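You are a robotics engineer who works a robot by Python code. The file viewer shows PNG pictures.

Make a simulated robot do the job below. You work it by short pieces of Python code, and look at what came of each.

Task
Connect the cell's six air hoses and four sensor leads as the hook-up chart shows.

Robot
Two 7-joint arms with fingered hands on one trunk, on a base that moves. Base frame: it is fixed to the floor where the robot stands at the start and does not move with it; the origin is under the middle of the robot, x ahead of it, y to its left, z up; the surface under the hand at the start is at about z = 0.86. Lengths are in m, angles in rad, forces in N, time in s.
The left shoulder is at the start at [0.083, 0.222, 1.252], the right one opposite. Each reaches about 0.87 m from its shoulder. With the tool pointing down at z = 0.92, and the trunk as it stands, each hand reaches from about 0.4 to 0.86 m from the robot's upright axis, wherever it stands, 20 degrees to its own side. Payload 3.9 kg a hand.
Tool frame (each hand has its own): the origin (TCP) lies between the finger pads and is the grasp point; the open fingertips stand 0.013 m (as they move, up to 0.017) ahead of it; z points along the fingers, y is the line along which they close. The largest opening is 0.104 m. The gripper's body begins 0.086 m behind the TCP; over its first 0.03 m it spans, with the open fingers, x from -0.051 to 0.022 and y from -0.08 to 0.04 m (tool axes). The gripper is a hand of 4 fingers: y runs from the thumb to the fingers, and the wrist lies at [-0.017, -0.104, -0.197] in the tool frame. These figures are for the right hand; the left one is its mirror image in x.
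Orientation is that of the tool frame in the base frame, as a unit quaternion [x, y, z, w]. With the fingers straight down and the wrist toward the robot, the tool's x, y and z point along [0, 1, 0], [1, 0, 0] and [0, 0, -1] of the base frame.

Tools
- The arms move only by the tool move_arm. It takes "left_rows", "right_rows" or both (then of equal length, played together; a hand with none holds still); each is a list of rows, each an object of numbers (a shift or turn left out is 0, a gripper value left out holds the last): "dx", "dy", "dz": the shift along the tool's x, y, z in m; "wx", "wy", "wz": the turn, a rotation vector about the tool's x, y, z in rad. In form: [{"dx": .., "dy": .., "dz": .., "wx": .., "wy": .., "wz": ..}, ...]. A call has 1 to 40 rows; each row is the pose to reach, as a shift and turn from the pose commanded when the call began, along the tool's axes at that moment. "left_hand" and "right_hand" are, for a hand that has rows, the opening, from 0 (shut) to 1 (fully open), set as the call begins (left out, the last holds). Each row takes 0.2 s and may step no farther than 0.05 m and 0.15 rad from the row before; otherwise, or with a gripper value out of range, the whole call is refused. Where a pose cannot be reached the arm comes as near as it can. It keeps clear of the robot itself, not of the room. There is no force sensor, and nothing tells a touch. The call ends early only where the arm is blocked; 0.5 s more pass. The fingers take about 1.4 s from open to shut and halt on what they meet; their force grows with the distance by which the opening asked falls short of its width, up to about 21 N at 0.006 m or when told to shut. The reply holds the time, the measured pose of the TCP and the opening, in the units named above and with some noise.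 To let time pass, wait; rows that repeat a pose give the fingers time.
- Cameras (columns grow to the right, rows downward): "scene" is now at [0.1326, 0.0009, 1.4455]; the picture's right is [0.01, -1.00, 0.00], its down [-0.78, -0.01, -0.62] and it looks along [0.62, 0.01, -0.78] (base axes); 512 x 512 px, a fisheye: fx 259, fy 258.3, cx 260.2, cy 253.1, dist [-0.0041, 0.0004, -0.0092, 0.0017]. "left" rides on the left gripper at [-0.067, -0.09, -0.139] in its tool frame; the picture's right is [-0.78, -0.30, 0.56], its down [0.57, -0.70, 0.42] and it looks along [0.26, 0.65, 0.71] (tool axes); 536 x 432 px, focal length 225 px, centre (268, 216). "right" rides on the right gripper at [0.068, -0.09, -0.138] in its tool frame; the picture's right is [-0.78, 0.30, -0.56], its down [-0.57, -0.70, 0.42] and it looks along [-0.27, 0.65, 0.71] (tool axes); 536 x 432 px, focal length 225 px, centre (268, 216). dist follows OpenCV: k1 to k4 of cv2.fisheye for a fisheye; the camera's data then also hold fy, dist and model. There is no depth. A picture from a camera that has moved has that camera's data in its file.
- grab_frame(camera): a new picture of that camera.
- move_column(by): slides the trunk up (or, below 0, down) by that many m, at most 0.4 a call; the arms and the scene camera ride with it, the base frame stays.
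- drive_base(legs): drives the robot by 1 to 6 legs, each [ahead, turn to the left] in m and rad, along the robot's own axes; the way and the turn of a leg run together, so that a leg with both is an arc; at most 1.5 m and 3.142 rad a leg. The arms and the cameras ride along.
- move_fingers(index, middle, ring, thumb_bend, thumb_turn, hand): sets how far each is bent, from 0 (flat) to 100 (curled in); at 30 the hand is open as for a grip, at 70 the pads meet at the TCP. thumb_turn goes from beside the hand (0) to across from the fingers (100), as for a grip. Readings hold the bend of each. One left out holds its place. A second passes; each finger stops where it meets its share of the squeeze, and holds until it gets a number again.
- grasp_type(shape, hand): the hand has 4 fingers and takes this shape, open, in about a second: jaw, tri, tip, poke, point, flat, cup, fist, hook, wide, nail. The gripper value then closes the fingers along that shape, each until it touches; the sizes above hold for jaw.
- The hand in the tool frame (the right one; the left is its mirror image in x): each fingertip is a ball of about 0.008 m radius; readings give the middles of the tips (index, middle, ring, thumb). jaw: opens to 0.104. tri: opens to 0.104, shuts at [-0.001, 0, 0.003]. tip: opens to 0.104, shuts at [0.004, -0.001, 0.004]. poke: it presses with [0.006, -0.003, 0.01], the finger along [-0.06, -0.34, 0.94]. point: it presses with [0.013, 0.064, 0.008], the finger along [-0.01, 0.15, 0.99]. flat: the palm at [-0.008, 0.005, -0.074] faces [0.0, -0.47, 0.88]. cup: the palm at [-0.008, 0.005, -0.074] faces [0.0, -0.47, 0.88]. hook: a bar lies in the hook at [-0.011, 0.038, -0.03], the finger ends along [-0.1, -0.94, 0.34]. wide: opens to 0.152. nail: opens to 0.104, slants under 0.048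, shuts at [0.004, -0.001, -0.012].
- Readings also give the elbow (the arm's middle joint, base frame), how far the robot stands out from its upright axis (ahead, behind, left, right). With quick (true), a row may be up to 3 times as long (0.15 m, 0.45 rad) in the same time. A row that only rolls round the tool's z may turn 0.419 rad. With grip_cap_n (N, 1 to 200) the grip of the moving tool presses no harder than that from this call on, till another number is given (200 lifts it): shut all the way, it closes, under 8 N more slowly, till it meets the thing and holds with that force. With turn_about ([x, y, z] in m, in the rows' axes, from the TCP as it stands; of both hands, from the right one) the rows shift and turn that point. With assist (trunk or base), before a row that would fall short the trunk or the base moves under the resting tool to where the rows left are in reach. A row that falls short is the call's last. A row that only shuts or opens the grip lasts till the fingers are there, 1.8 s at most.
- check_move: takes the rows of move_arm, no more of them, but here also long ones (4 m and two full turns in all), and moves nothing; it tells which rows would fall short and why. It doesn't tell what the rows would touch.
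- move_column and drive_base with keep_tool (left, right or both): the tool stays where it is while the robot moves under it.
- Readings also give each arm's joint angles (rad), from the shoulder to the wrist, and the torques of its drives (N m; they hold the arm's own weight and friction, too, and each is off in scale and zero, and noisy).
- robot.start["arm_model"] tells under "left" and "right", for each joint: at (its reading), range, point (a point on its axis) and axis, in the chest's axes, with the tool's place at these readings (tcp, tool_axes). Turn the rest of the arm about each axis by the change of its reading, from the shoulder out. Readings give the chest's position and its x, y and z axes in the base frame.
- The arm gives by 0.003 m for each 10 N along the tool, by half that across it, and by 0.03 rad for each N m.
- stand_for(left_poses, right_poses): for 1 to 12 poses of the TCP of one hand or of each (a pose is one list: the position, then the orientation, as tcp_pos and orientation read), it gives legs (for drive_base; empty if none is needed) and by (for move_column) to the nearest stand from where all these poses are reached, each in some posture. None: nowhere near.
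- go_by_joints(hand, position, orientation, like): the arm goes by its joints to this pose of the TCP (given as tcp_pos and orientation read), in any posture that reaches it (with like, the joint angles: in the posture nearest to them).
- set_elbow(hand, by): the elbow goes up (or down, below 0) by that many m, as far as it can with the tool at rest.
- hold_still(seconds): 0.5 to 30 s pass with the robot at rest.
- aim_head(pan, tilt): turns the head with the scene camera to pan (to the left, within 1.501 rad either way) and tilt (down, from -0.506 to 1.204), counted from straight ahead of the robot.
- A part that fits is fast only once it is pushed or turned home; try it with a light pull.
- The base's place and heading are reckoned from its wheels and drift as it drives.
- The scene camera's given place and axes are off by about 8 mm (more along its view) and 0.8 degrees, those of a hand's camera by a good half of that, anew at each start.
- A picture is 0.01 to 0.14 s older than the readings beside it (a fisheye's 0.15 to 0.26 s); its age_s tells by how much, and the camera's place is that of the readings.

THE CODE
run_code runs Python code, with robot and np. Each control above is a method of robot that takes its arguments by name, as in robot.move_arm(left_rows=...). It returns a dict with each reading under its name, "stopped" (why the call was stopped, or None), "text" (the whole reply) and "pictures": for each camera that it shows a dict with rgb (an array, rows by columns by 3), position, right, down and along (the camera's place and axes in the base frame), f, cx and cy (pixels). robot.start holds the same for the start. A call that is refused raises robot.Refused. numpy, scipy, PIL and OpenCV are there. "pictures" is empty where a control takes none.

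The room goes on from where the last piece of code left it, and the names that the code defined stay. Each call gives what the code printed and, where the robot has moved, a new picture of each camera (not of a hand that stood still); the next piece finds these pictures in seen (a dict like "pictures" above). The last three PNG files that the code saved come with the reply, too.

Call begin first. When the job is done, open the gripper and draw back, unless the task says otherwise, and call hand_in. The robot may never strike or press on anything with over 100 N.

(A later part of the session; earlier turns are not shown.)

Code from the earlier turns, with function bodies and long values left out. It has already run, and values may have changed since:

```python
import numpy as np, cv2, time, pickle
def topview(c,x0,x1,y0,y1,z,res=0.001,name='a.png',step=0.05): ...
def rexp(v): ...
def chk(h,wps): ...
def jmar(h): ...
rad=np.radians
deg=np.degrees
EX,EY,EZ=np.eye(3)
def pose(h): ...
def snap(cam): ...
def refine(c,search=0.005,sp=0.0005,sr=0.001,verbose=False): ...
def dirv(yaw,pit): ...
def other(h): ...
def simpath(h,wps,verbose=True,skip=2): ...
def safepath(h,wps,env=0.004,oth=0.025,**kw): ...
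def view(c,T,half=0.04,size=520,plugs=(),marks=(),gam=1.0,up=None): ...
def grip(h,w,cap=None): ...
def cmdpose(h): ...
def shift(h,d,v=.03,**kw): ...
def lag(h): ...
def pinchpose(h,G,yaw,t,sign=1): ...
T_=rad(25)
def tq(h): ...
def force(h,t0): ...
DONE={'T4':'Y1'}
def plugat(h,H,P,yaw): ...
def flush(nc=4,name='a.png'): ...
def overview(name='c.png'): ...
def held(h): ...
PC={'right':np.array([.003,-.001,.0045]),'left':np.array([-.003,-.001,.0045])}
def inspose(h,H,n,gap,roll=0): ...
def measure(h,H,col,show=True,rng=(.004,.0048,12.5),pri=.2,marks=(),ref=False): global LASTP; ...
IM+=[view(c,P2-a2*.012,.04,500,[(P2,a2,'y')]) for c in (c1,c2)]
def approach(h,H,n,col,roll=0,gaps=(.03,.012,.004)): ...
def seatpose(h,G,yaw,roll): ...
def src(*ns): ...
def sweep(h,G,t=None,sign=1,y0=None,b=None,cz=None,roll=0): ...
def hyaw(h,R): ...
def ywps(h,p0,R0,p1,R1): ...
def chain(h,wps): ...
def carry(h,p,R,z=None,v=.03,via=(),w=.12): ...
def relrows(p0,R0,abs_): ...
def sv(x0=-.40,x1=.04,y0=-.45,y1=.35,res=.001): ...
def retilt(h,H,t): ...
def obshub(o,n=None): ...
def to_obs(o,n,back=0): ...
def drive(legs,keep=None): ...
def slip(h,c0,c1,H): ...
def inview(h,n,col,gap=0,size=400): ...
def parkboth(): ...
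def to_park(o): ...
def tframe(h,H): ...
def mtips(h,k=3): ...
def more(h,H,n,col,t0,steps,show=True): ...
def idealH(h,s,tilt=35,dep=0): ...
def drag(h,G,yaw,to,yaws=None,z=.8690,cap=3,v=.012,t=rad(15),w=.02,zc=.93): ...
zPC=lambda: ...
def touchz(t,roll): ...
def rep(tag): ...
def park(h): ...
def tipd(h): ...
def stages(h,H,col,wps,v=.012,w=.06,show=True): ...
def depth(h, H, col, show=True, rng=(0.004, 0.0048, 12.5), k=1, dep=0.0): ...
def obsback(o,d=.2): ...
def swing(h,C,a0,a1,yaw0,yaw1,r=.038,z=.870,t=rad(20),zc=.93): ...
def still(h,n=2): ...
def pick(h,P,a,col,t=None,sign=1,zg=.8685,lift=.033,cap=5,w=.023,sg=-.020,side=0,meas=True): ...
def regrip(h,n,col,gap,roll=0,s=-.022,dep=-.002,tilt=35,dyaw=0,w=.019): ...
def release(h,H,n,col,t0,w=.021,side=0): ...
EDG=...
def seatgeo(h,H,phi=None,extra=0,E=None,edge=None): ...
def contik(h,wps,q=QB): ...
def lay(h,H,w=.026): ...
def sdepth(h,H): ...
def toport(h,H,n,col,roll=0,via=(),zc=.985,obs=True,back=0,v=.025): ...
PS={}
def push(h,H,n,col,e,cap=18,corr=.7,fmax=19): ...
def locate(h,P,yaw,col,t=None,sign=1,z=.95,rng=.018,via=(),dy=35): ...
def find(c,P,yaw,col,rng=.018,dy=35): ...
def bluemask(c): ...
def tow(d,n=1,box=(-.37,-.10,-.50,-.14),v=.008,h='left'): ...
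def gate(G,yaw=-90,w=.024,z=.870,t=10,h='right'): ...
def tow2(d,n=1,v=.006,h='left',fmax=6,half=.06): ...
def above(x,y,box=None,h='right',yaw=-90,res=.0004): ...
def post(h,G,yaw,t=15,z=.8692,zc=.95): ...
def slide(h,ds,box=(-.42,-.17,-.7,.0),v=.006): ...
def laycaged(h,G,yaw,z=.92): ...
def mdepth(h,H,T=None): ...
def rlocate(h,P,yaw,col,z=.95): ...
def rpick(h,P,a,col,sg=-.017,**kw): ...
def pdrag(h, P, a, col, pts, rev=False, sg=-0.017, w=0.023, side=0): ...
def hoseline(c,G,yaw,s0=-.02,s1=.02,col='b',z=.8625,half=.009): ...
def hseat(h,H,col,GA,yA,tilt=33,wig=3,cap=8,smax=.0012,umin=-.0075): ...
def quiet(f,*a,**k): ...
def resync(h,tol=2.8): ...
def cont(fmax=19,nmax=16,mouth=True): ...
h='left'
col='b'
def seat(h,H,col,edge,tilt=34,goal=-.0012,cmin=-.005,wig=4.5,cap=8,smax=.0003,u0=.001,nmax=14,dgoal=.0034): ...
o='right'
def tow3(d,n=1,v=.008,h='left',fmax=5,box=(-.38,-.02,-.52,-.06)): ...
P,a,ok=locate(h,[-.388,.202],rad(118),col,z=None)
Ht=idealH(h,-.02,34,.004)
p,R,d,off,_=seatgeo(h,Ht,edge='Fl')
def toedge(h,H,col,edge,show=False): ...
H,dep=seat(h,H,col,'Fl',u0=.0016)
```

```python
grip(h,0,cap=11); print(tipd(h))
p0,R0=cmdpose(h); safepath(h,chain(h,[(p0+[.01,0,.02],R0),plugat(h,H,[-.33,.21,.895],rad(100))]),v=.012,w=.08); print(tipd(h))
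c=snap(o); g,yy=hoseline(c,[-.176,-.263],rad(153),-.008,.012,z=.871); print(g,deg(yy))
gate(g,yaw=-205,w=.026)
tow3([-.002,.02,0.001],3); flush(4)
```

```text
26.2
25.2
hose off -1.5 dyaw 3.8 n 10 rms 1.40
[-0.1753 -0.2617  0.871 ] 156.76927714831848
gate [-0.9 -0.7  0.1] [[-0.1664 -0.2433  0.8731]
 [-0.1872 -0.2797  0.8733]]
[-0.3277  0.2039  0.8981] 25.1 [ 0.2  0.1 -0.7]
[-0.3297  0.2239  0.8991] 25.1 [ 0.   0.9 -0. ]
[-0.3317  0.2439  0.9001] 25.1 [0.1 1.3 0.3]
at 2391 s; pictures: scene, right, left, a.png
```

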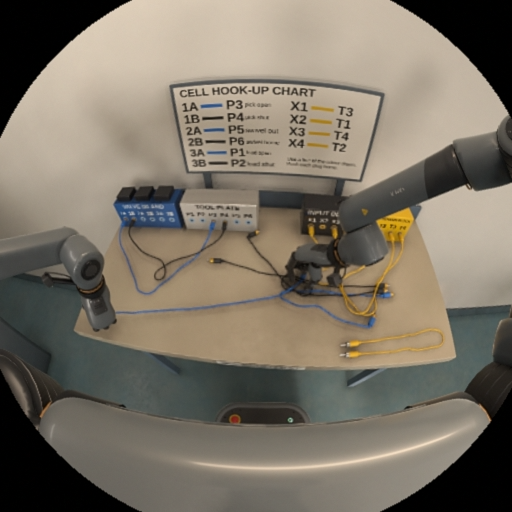

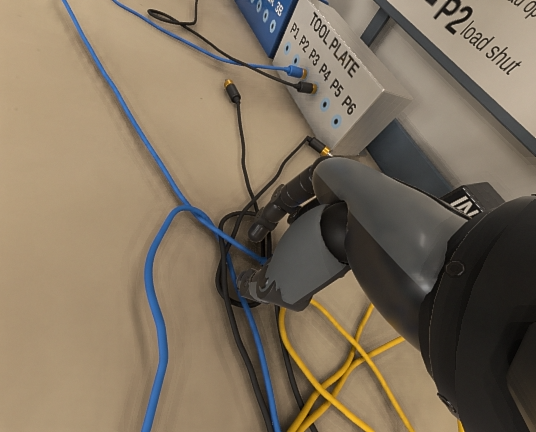

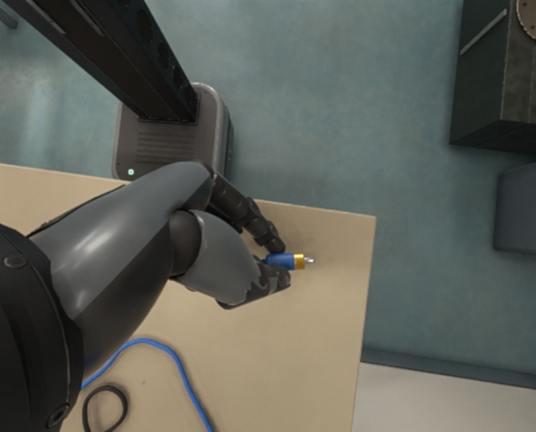

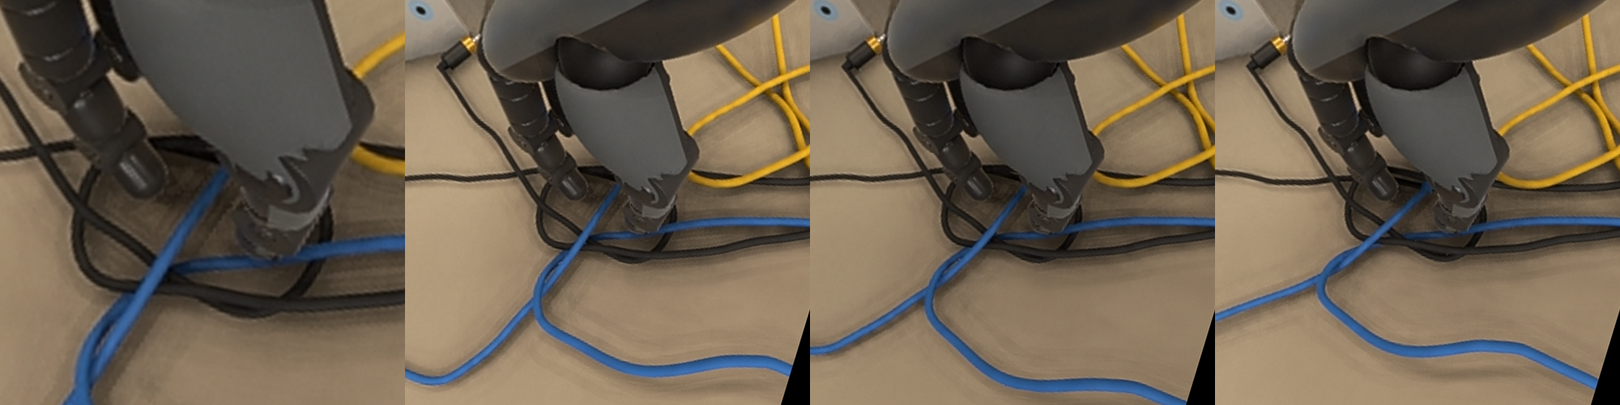

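```python
tL=tq(h)
def tow4(d,n=1,v=.004,h='left',fmax=5,half=.06):
    o=other(h)
    for k in range(n):
        p0,R0=cmdpose(h); safepath(h,[(p0+d,R0)],v=v); F=force(h,tL); print(cmdpose(h)[0],tipd(h),F,lag(h))
        po,Ro=pose(o); IM.append(view(snap(o),po+Ro@PC[o],half,400))
        if np.linalg.norm(F)>fmax or not held(h): break
tow4([-.001,.008,0],4); flush(4)
```

```text
[-0.3327  0.2519  0.9001] 25.4 [ 0.3  0.1 -0.8] [-0.3  1.2  0.8]
[-0.3337  0.2599  0.9001] 25.4 [-0.4  0.8 -1.3] [0.1 3.1 1. ]
[-0.3347  0.2679  0.9001] 25.4 [-0.2  1.1 -0.6] [ 0.5  2.6 -0.5]
[-0.3357  0.2759  0.9001] 23.6 [ 0.2 -0.1 -2. ] [2.  2.4 0.4]
at 2396 s; pictures: scene, left, a.png
```

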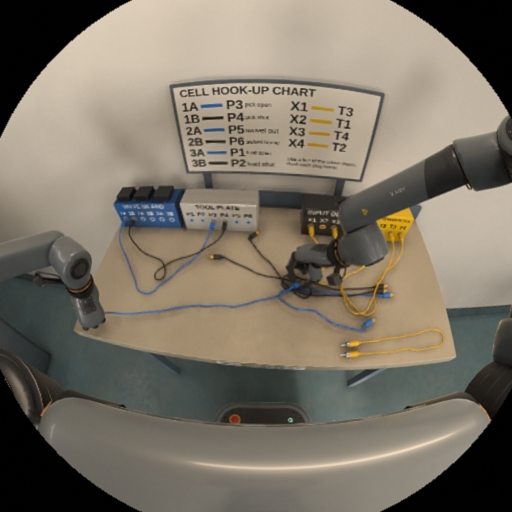

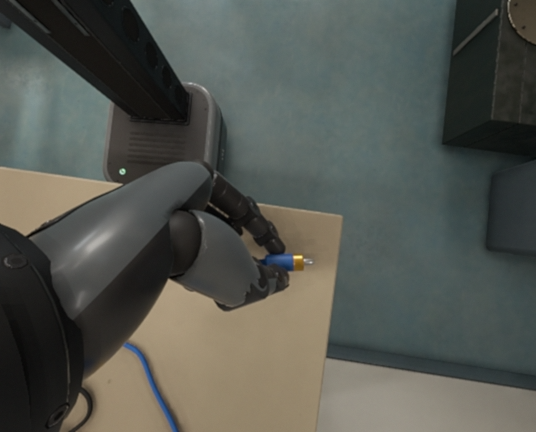

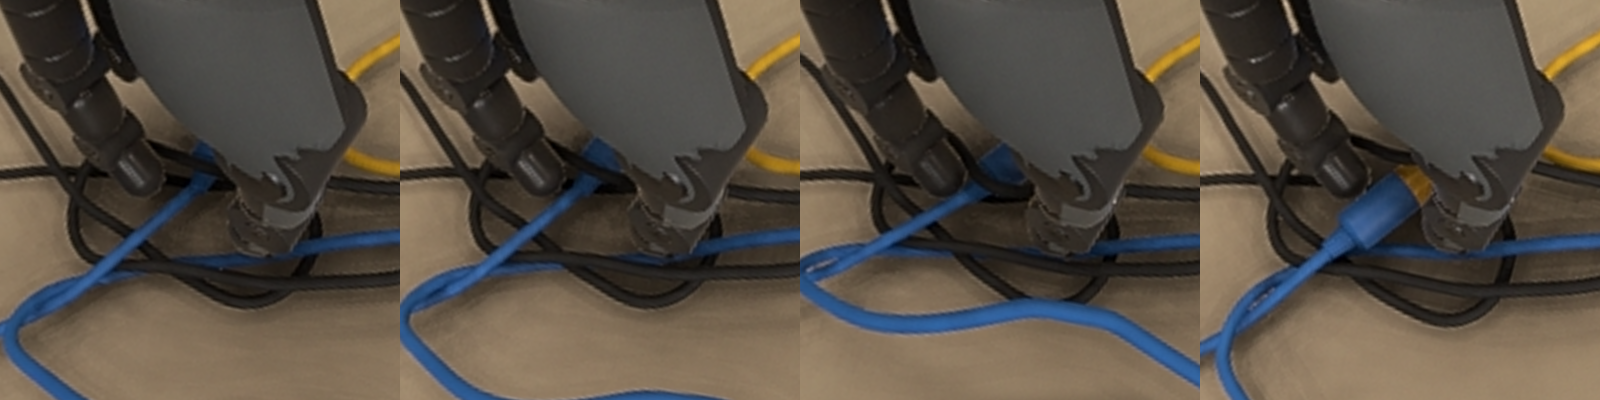

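```python
tow4([.002,.012,0.002],2); IM.clear()
shift(o,[0,0,.06],v=.012)
carry(o,*pinchpose(o,[-.14,-.20,.96],rad(-165),rad(15)),z=.96,v=.04); still(o)
c=snap(o); IM.append(np.array(topview(c,-.33,-.12,-.34,-.08,.868,.0003,None,step=.02))); flush()
```

```text
[-0.3337  0.2879  0.9021] 24.9 [ 0.2  0.3 -1.5] [1.  1.9 0.8]
[-0.3317  0.2999  0.9041] 24.9 [0.4 0.7 0.6] [1.1 2.5 1.4]
at 2415 s; pictures: scene, right, left, a.png
```

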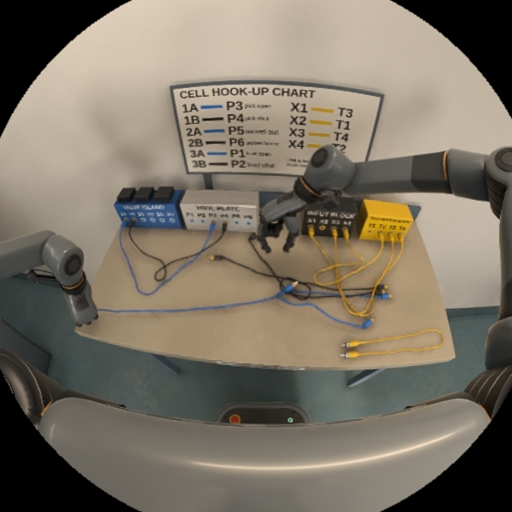

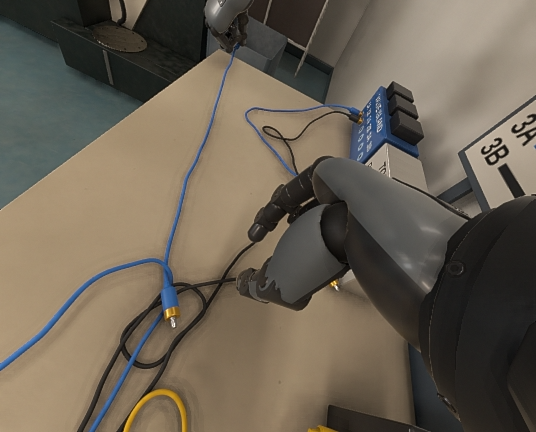

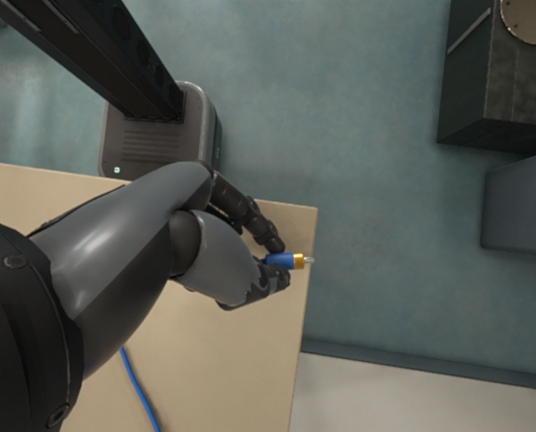

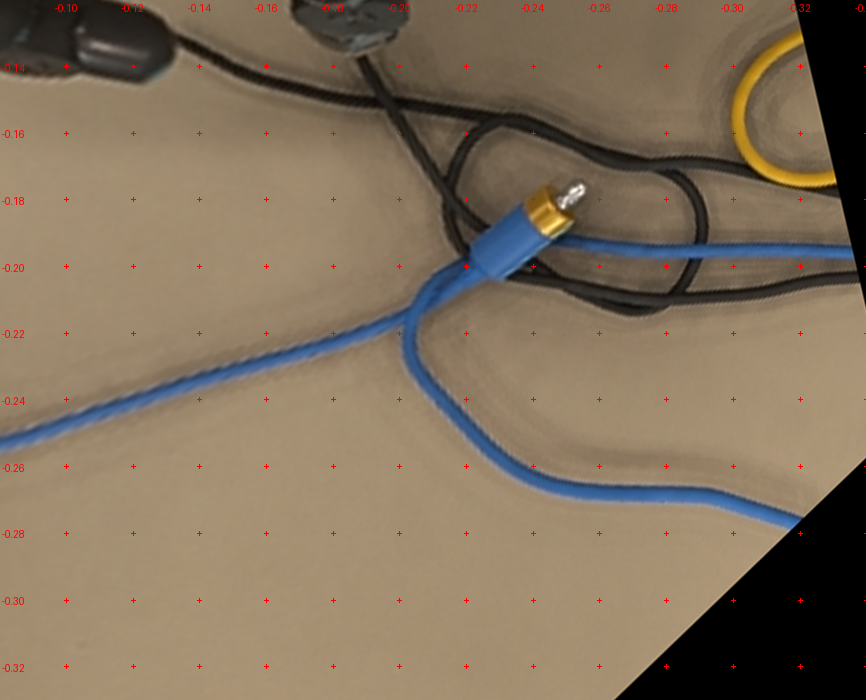

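```python
gate([-.2215,-.186],yaw=-72,w=.026); tL=tq(h)
tow4([.002,.012,0.003],6); flush(4)
```

```text
gate [ 0.5 -0.2  0.1] [[-0.2416 -0.1912  0.8726]
 [-0.2004 -0.182   0.8733]]
[-0.3297  0.3119  0.9071] 24.2 [0.4 0.5 0.5] [1.5 3.8 0.2]
[-0.3277  0.3239  0.9101] 24.2 [ 0.2  0.8 -0.3] [0.8 1.9 0.1]
[-0.3257  0.3359  0.9131] 24.2 [0.3 1.1 0.1] [1.4 3.2 0.5]
[-0.3237  0.3479  0.9161] 24.2 [0.6 0.1 1.7] [1.3 1.9 0.8]
[-0.3217  0.3599  0.9191] 24.2 [0.6 0.4 1. ] [ 1.   2.9 -0.4]
[-0.3197  0.3719  0.9221] 24.2 [0.6 0.3 1.1] [0.9 2.8 0.7]
at 2432 s; pictures: scene, right, left, a.png
```

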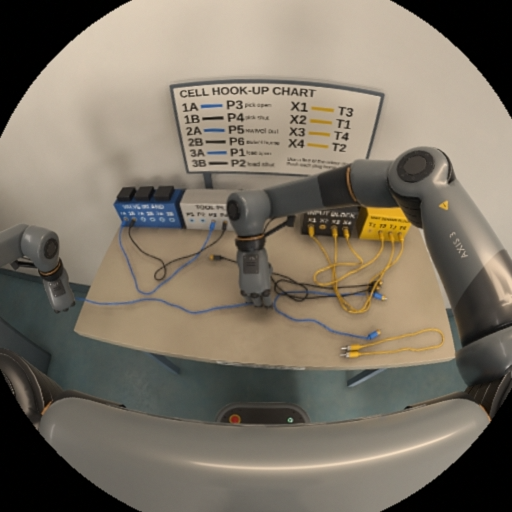

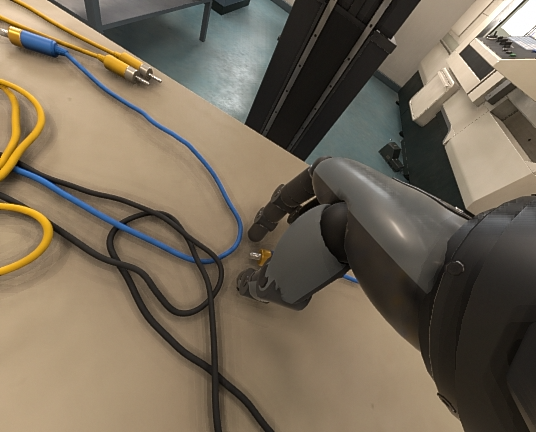

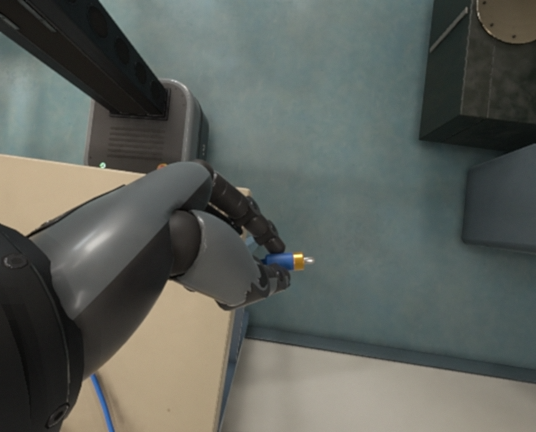

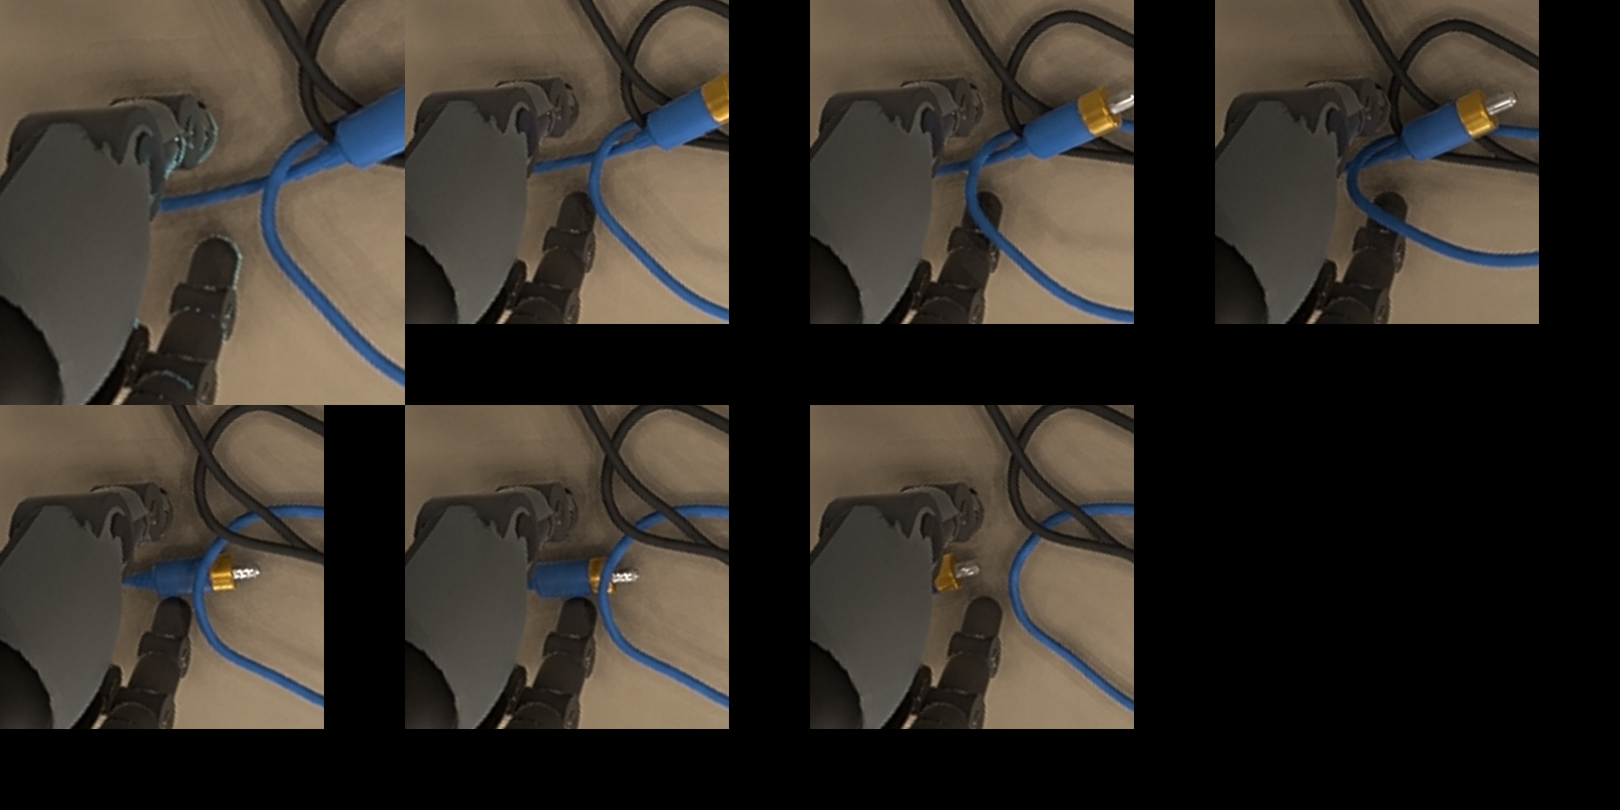

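```python
shift(o,[0,0,.06],v=.012); carry(o,*park(o),z=1.0,v=.05)
n='2A'; roll=rad(-10); resync(h,2.5); H=measure(h,H,col); IM.clear()
H=toport(h,H,n,col,roll=roll,via=[plugat(h,H,[-.24,.30,.95],rad(60)),plugat(h,H,[-.16,.24,.95],rad(10))],zc=.95,v=.02); print(tipd(h)); flush()
```

```text
resync [1.3 2.5 1.5]
edge ds -0.6 dy -0.5 dyaw 2.0 score 0.68
posture differs [-0.01  1.65 -0.54  1.9   0.61  1.19  0.26] [1.496, 1.799, -2.224, 1.962, 0.799, 1.353, 0.063]
ref 3 None [-0.2  0.5  0.5  0.9 -0.1 -0.7] | edge ds 0.1 dy -0.5 dyaw -2.8 score 0.70
stereo dz -2.9 dpitch -0.8  scores 0.50 0.78
   tip-port mm [-50.1   0.8  -1.8] angles [-2.8 -0.8] lag [ 0.8  0.3 -0.8]
ref 3 None [-1.4  0.4  0.   0.9  0.8 -0.9] | edge ds -0.2 dy -0.3 dyaw 1.2 score 0.74
stereo dz 0.0 dpitch 0.7  scores 0.54 0.84
   tip-port mm [-42.8   1.2   1.4] angles [1.  0.6] lag [-1.1 -0.6 -0.9]
DEPTH 5.1 side 1.3 s -20.6 tilt 31 tips 24.5
24.5
at 2462 s; pictures: scene, right, left, a.png
```

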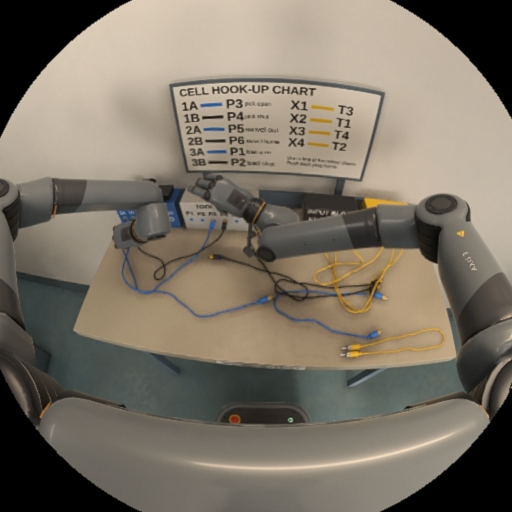

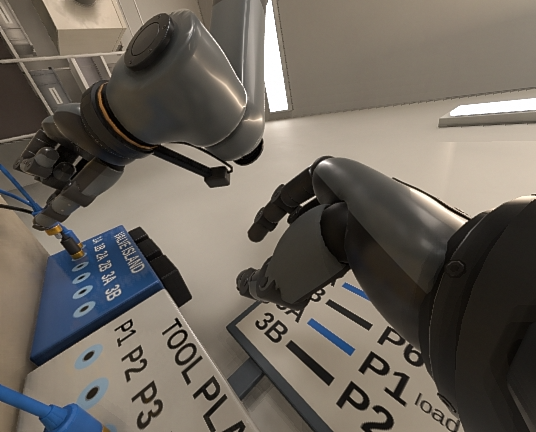

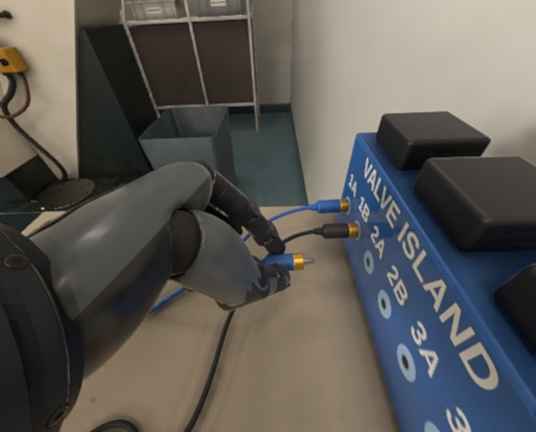

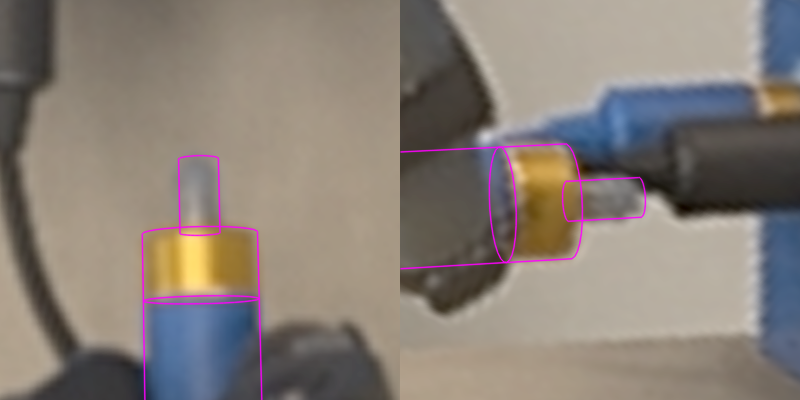

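```python
grip(h,0,cap=7)
stages(h,H,col,[plugat(h,H,[-.13,.25,.91],0)],show=False)
toedge(h,H,col,'Ll'); H,dep=seat(h,H,col,'Ll',u0=.001); flush()
```

```text
at [-0.156  0.248  0.915] tips 25.2 0.0052 [-0.18  0.06  0.99]
 at [-0.175  0.317  0.9  ] tips 25.2 0.0052 [-0.02 -0.45  0.99]
 at [-0.175  0.354  0.884] tips 24.4 0.0058 [ 0.28 -2.84  0.95]
no ports
  free 9.8/8.3 [ 0.  -0.6  0.5]
  free 9.4/7.3 [ 0.  0. -0.]
off 4.3
  cmd 1.0 at 2.9 lat [ 0.   0.8 -0.6] F 3.9 slip -0.7 1.0 net 0.6 (1.00) 25.7 depth 4.0
  cmd 0.4 at 3.1 lat [ 0.   0.8 -0.7] F 1.8 slip -0.6 0.8 net 0.5 (1.00) 26.2 depth 6.5
  cmd -0.2 at 2.8 lat [ 0.   1.  -0.8] F 1.0 slip -0.6 -0.0 net -0.2 (1.00) 26.2 depth 6.7
  cmd -0.8 at 0.9 lat [ 0.   0.7 -0.6] F 2.3 slip -0.5 0.1 net -0.1 (0.99) 27.0 depth 5.3
  cmd -1.2 at 0.3 lat [ 0.   0.9 -0.7] F 1.2 slip -0.2 0.3 net 0.2 (0.99) 27.0 depth 3.6
  cmd -1.6 at 0.4 lat [ 0.   0.8 -0.6] F 1.3 slip -0.9 0.0 net -0.1 (0.99) 25.8 depth 3.6
  cmd -2.0 at 0.2 lat [ 0.   0.9 -0.7] F 0.5 slip -0.6 0.2 net 0.2 (0.99) 25.8 depth 2.9
  cmd -2.4 at -0.8 lat [-0.  -1.5  1.1] F 0.0 slip -0.7 1.1 net 1.1 (0.99) 25.8 depth 0.6
edge ds -0.1 dy -0.9 dyaw 6.1 score 0.73
seated 27.5 0.006 depth 2.8
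at 2496 s; pictures: scene, left, a.png
```

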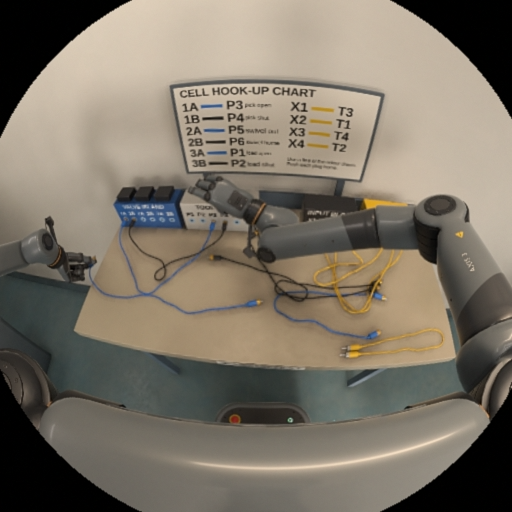

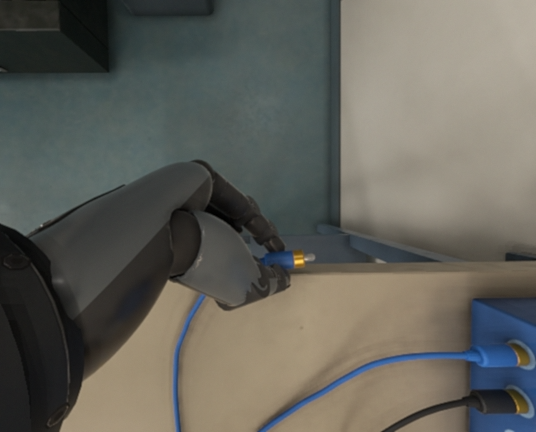

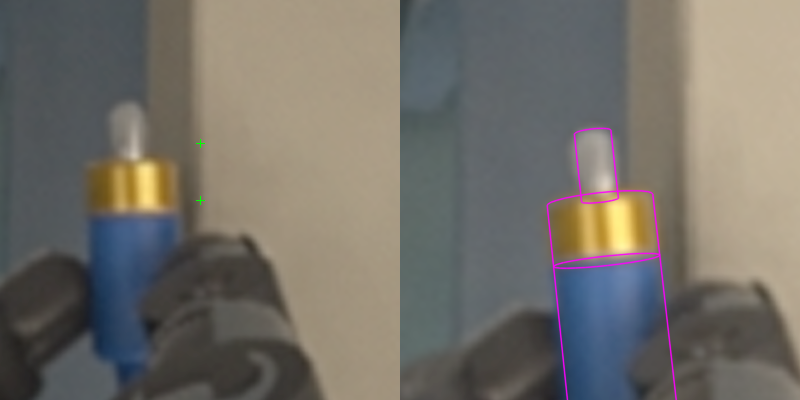

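```python
p0,R0=cmdpose(h)
H=toport(h,H,n,col,roll=roll,via=[(p0+[0,0,.06],R0)],zc=.96); resync(h); dep=sdepth(h,H)
if -.0035<dep<.0025:
    if dep>-.0015: grip(h,0,cap=11)
    H,e=approach(h,H,n,col,roll=roll); sdepth(h,H)
flush()
```

```text
ref 3 None [-0.8  0.4 -0.2  0.4  0.6 -0.2] | edge ds -0.0 dy 0.7 dyaw -5.8 score 0.75
stereo dz 0.8 dpitch -4.0  scores 0.55 0.74
   tip-port mm [-51.2  -0.8   2.1] angles [-4.1 -4.2] lag [ 0.3 -0.7 -2.6]
ref 3 None [-0.9 -0.8  0.7  0.2  0.3 -0.6] | edge ds -1.1 dy 0.2 dyaw -3.9 score 0.73
stereo dz -0.6 dpitch 2.6  scores 0.54 0.81
   tip-port mm [-42.4   0.3   2.4] angles [-4.8  2.5] lag [-1.3 -2.7 -1. ]
DEPTH 0.8 side 0.7 s -19.6 tilt 29 tips 26.1
resync [-1.3 -2.8 -0.7]
DEPTH 0.8 side 0.7 s -19.6 tilt 29 tips 26.1
ref 2 None [ 0.1 -0.2 -0.1  0.  -0.1 -0.6] | edge ds 0.5 dy -0.4 dyaw 0.3 score 0.71
stereo dz -0.4 dpitch -2.1  scores 0.53 0.85
   tip-port mm [-30.6  -1.5  -0.6] angles [ 0.3 -2.2] lag [1.8 1.  0.1]
ref 2 0.79 [-0.7  0.6  0.2  0.5  0.5 -0.1] | edge ds 0.2 dy 0.2 dyaw -0.5 score 0.70
stereo dz 0.6 dpitch -0.4  scores 0.51 0.56
   tip-port mm [-12.3  -0.4   1.6] angles [-0.1 -0.4] lag [ 1.   1.  -0.8]
ref 1 0.63 [-1.   0.1 -0.2 -0.   0.5  0.4] | edge ds 0.1 dy 0.1 dyaw 0.3 score 0.70
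stereo dz 0.8 dpitch 0.1  scores 0.51 0.36
   tip-port mm [-4.9  0.3  0.8] angles [ 0.7 -0.1] lag [ 0.6  0.9 -1.1]
DEPTH -0.1 side 0.9 s -19.7 tilt 32 tips 25.2
at 2507 s; pictures: scene, left, a.png
```

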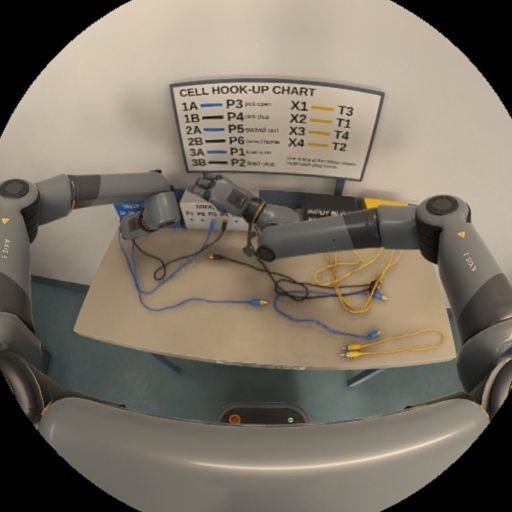

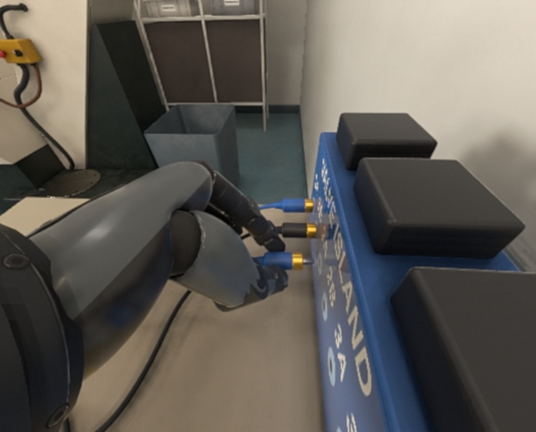

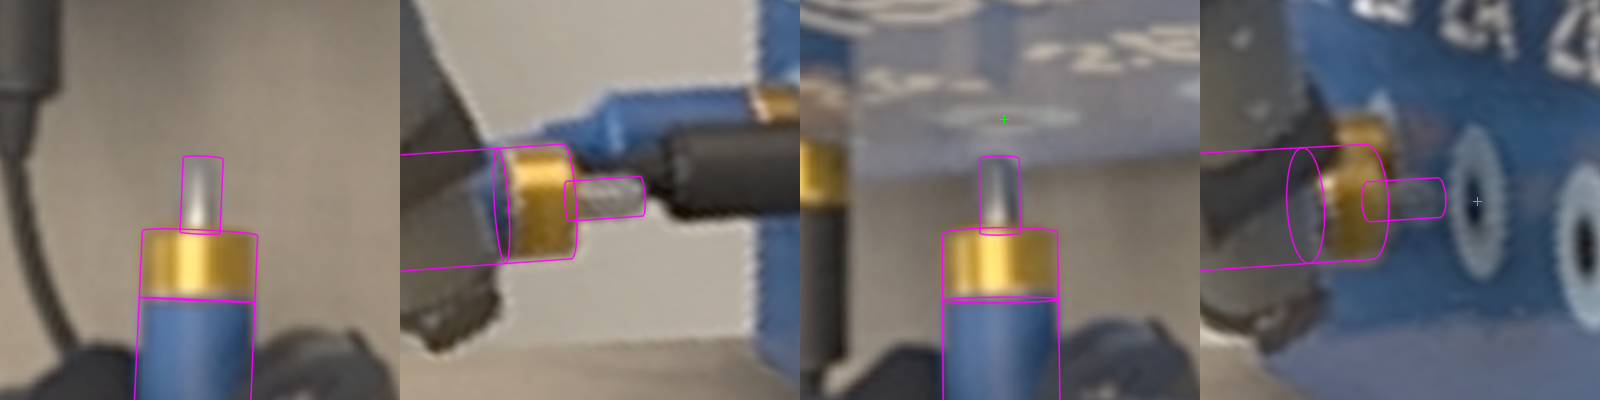

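```python
PS['F']=0; e[2]*=.5
home,t0=push(h,H,n,col,e,cap=17,fmax=9); print(home); flush()
```

```text
gap 10.4 side -0.7 dy 0.0 slip 0.5 (0.99) lag [1.7 0.7 0.5] F [ 1.4 -0.2 -0.1] 25.2
 gap 10.7 side -0.1 dy 0.0 slip 2.0 (0.99) lag [ 3.5  0.5 -0.7] F [ 2.2 -1.5 -0.2] 23.8
 gap 8.2 side 0.2 dy 0.0 slip 2.6 (0.98) lag [ 3.4 -0.7  0.1] F [ 5.3 -1.6 -0.6] 23.8
 gap 6.8 side -0.1 dy 0.0 slip 2.8 (0.98) lag [ 4.9  0.1 -0.4] F [ 7.7 -1.6 -0.2] 24.3
 gap 7.5 side 1.3 dy -0.5 slip 3.1 (0.97) lag [ 7.5 -2.  -0.3] F [ 9.9 -1.4  0.2] 24.7
no refs 0.38
False
at 2512 s; pictures: scene, left, a.png
```

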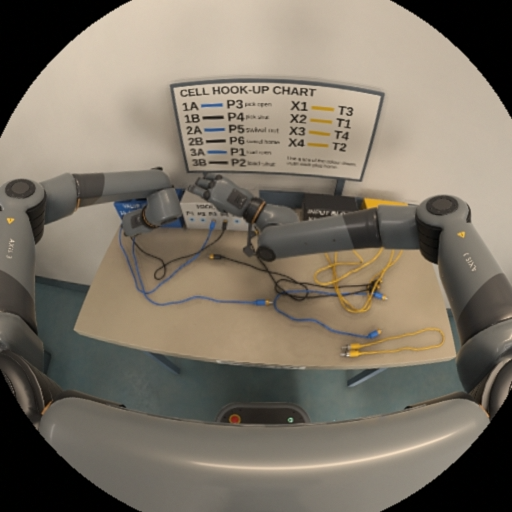

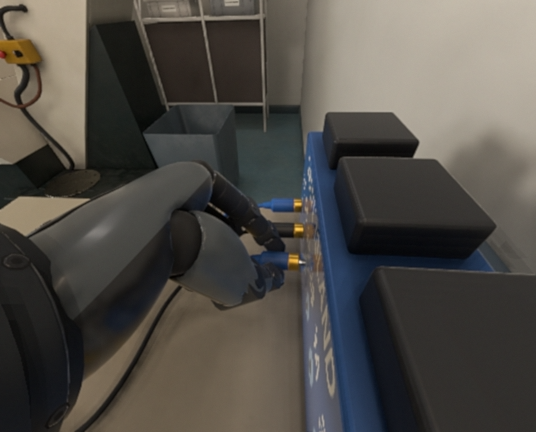

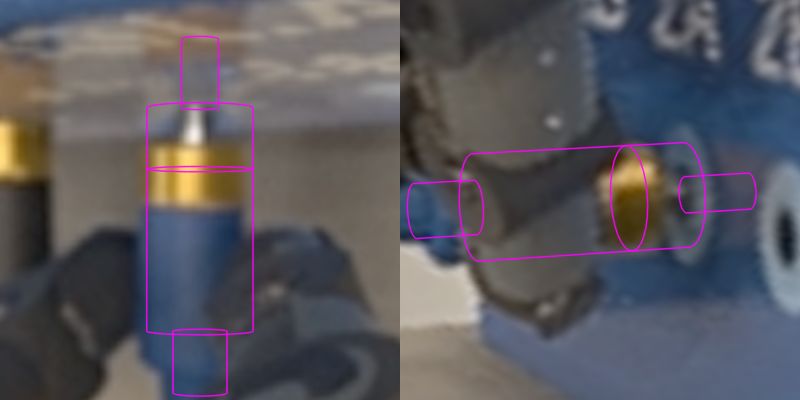

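```python
home,t0=cont(19); print(home)
if home: release(h,H,n,col,t0,w=.019)
flush()
```

```text
gap 1.2 side 0.1 dy -1.9 slip 2.2 (0.98) lag [ 5.2 -0.3 -1. ] F [10.2 -1.3  0.2] 24.7
 gap 0.9 side 0.2 dy -1.9 slip 2.3 (0.98) lag [ 7.  -0.2 -1.2] F [12.3 -1.6  0.1] 24.9
 gap 0.6 side 0.5 dy -1.9 slip 2.6 (0.98) lag [ 8.8 -0.6 -1.1] F [16.8 -1.3 -0. ] 23.7
no refs 0.21
True
pull F [-6.1 -2.   1. ] from [ 3.  -1.  -0.4] moved -1.1
at 2523 s; pictures: scene, left, a.png
```

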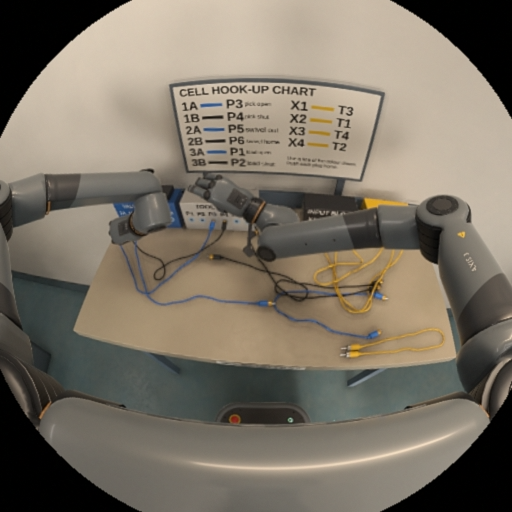

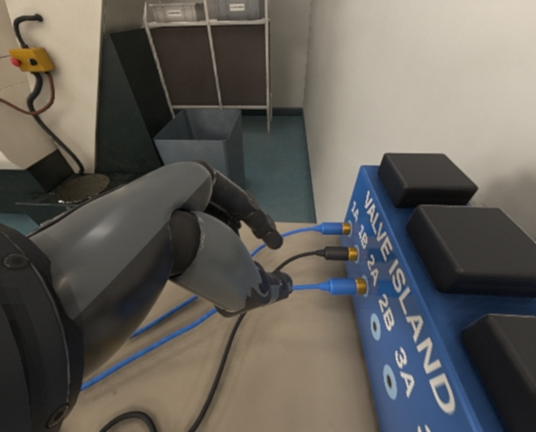

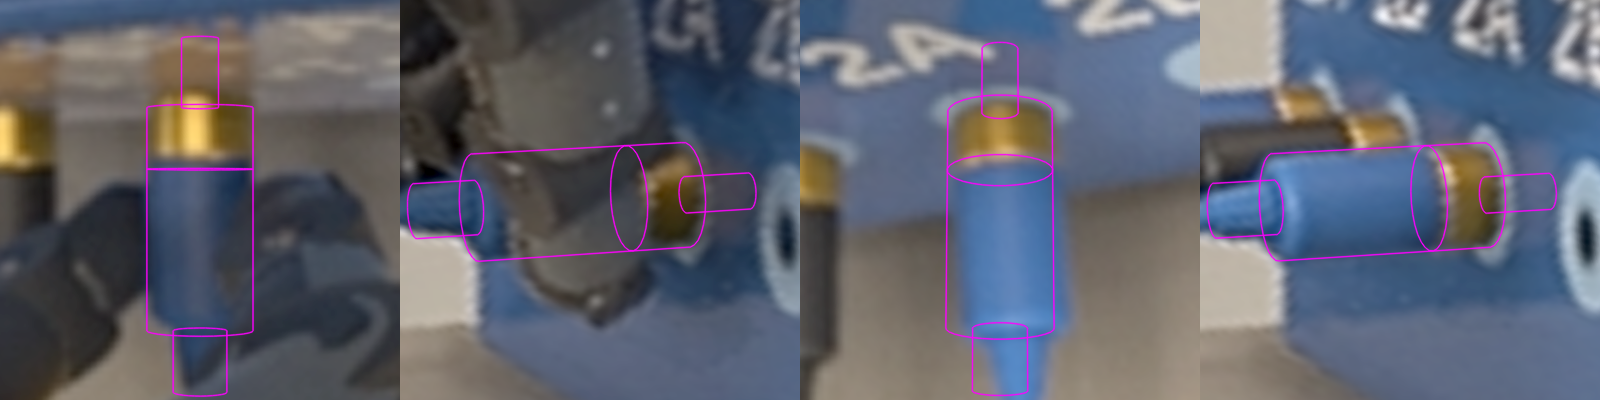

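```python
DONE['2A']='B2a'
shift(h,[0,0,.04],v=.02); carry(h,*park(h),z=1.0,v=.05); to_park('right'); overview(); print(sweep(h,[-.235,-.165])); print(sweep(h,[-.12,-.05]))
```

```text
-220:0.06 -200:0.07 -180:0.08 -160:0.10 -140:0.23 -120:0.42 -100:0.18 -80:0.33 -60:0.43 -40:0.56 -20:0.55 0:0.49 20:0.43 40:0.39 60:0.37 80:0.39 100:0.45 120:0.57 140:0.75 160:0.90 180:0.64 200:0.36
-120:0.13 -100:0.68 -80:0.38 -60:0.42 -40:0.60 -20:0.58 0:0.49 20:0.41 40:0.34 60:0.26 80:0.19 100:0.16 120:0.22 140:0.38 160:0.60 180:0.86 200:0.71
at 2541 s; pictures: scene, right, left, c.png
```

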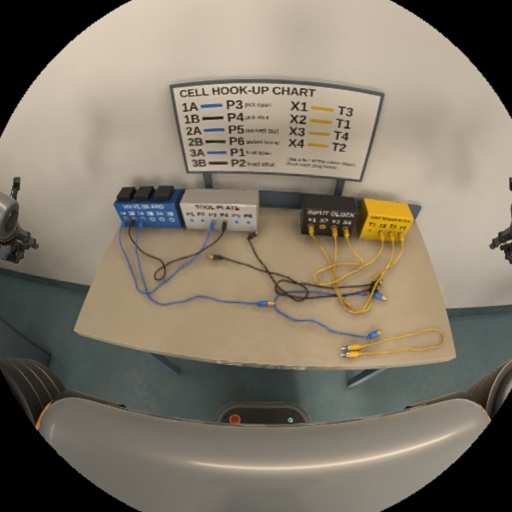

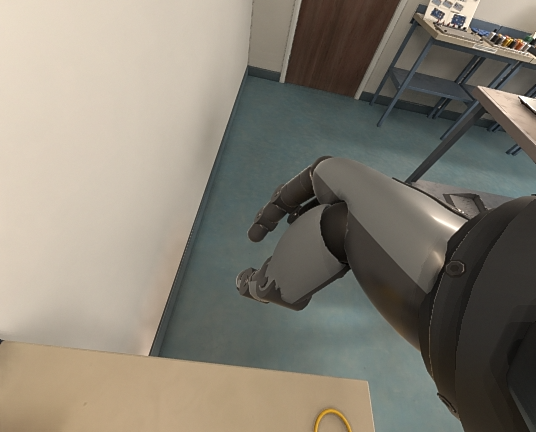

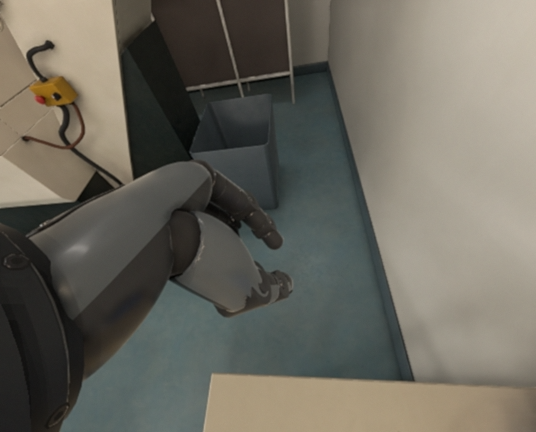

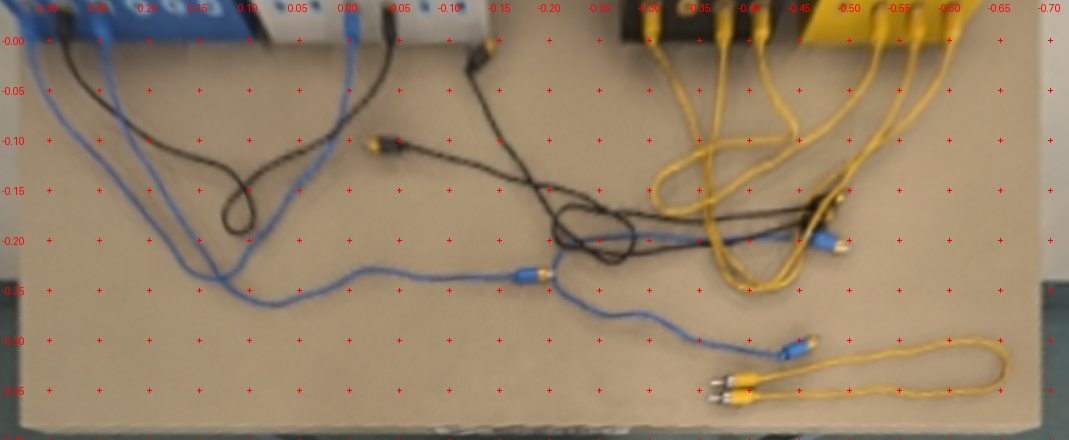

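```python
col='b'
P,a,ok=locate(h,[-.234,-.195],rad(-88),col,z=.97); print(ok)
if ok:
    H=pick(h,P,a,col,lift=.015)
    if held(h) and tipd(h)>23:
        stages(h,H,col,[plugat(h,H,[-.17,-.12,.895],rad(-85)),plugat(h,H,[-.12,-.05,.92],rad(-85))],show=False)
        toedge(h,H,col,'Pf',show=True)
flush()
```

```text
sim left: env 0.056 other 0.413 jmar 0.03 err 0.0716 [ 1.19  1.12 -1.49  2.38 -2.6   1.18 -0.94]
left hand would fall short: row 3, 4 (row 3: joint 1, 2 at its end (1 is at the shoulder); short by 0.031 m and 0.087 rad; another posture of the arm reaches the last pose; with assist the robot looks for a place from which the rows are in reach)
Traceback (most recent call last):
  File "code324", line 2, in <module>
    P,a,ok=locate(h,[-.234,-.195],rad(-88),col,z=.97); print(ok)
           ~~~~~~^^^^^^^^^^^^^^^^^^^^^^^^^^^^^^^^^^^^
  File "code209", line 4, in locate
    carry(h,*hoverpose(h,P,yaw,t,sign),z=z,via=via); still(h)
    ~~~~~^^^^^^^^^^^^^^^^^^^^^^^^^^^^^^^^^^^^^^^^^^
  File "code108", line 23, in carry
    return safepath(h,chain(h,wps),v=v,w=w)
  File "code30", line 11, in safepath
    simpath(h,wps); print(t); raise Stop('path refused')
                              ^^^^^^^^^^^^^^^^^^^^^^^^^^
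Stop: path refused
at 2542 s; pictures: scene, left
```

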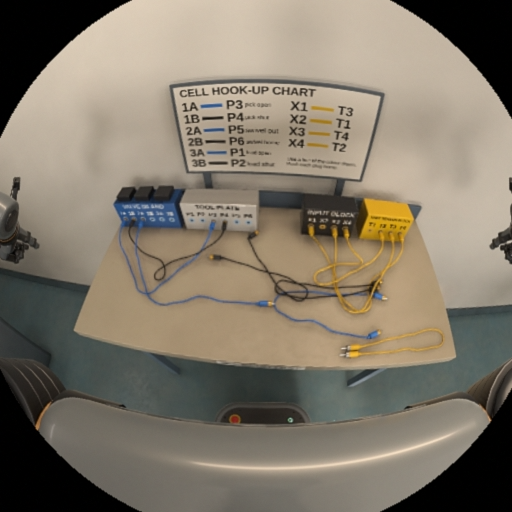

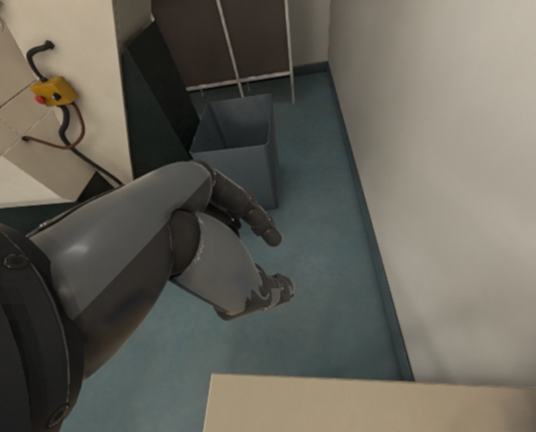

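```python
carry(h,*pinchpose(h,[-.20,-.15,.93],rad(-20),T_),z=.97,v=.04)
P,a,ok=locate(h,[-.234,-.195],rad(-88),col,z=None); print(ok,jmar(h))
if ok:
    H=pick(h,P,a,col,lift=.015)
    if held(h) and tipd(h)>23:
        stages(h,H,col,[plugat(h,H,[-.17,-.12,.895],rad(-80)),plugat(h,H,[-.12,-.05,.92],rad(-80))],show=False)
        toedge(h,H,col,'Pf',show=True)
flush()
```

```text
located [-0.2359 -0.1938] yaw -85.4 coarse 0.098 fit 0.119 moved 1.6 mm
True [1.1  1.25 0.49 0.16 0.29 1.   2.62]
down [-0.4 -0.  -1.8] [-0.7  0.2  0.8] closed 0.0077 26.4 0.5 | 0.0077 25.2 1.0 | 0.0077 25.2 2.4 | 0.0077 25.2 2.1 | 0.0077 25.2 0.1 | up 0.0077 25.2
edge ds 0.7 dy 1.0 dyaw -3.1 score 0.76
off by height 4.9
 at [-0.176 -0.095  0.901] tips 25.2 0.0077 [ 0.02 -0.3   0.91]
 at [-0.126 -0.025  0.926] tips 25.2 0.0077 [ 0.11 -0.49  0.84]
 at [-0.1    0.025  0.95 ] tips 26.6 0.008 [ 0.32 -0.96  0.97]
 at [-0.06   0.025  0.99 ] tips 25.0 0.0069 [-0.9   1.7   0.88]
 at [-0.019  0.025  0.988] tips 25.0 0.0069 [-0.92  1.66  0.88]
refine left ['P1', 'P2', 'P5', 'P6'] [ 0.2  0.8  0.7  0.9 -0.6  0. ] res 0.04
at 2567 s; pictures: scene, left, a.png
```

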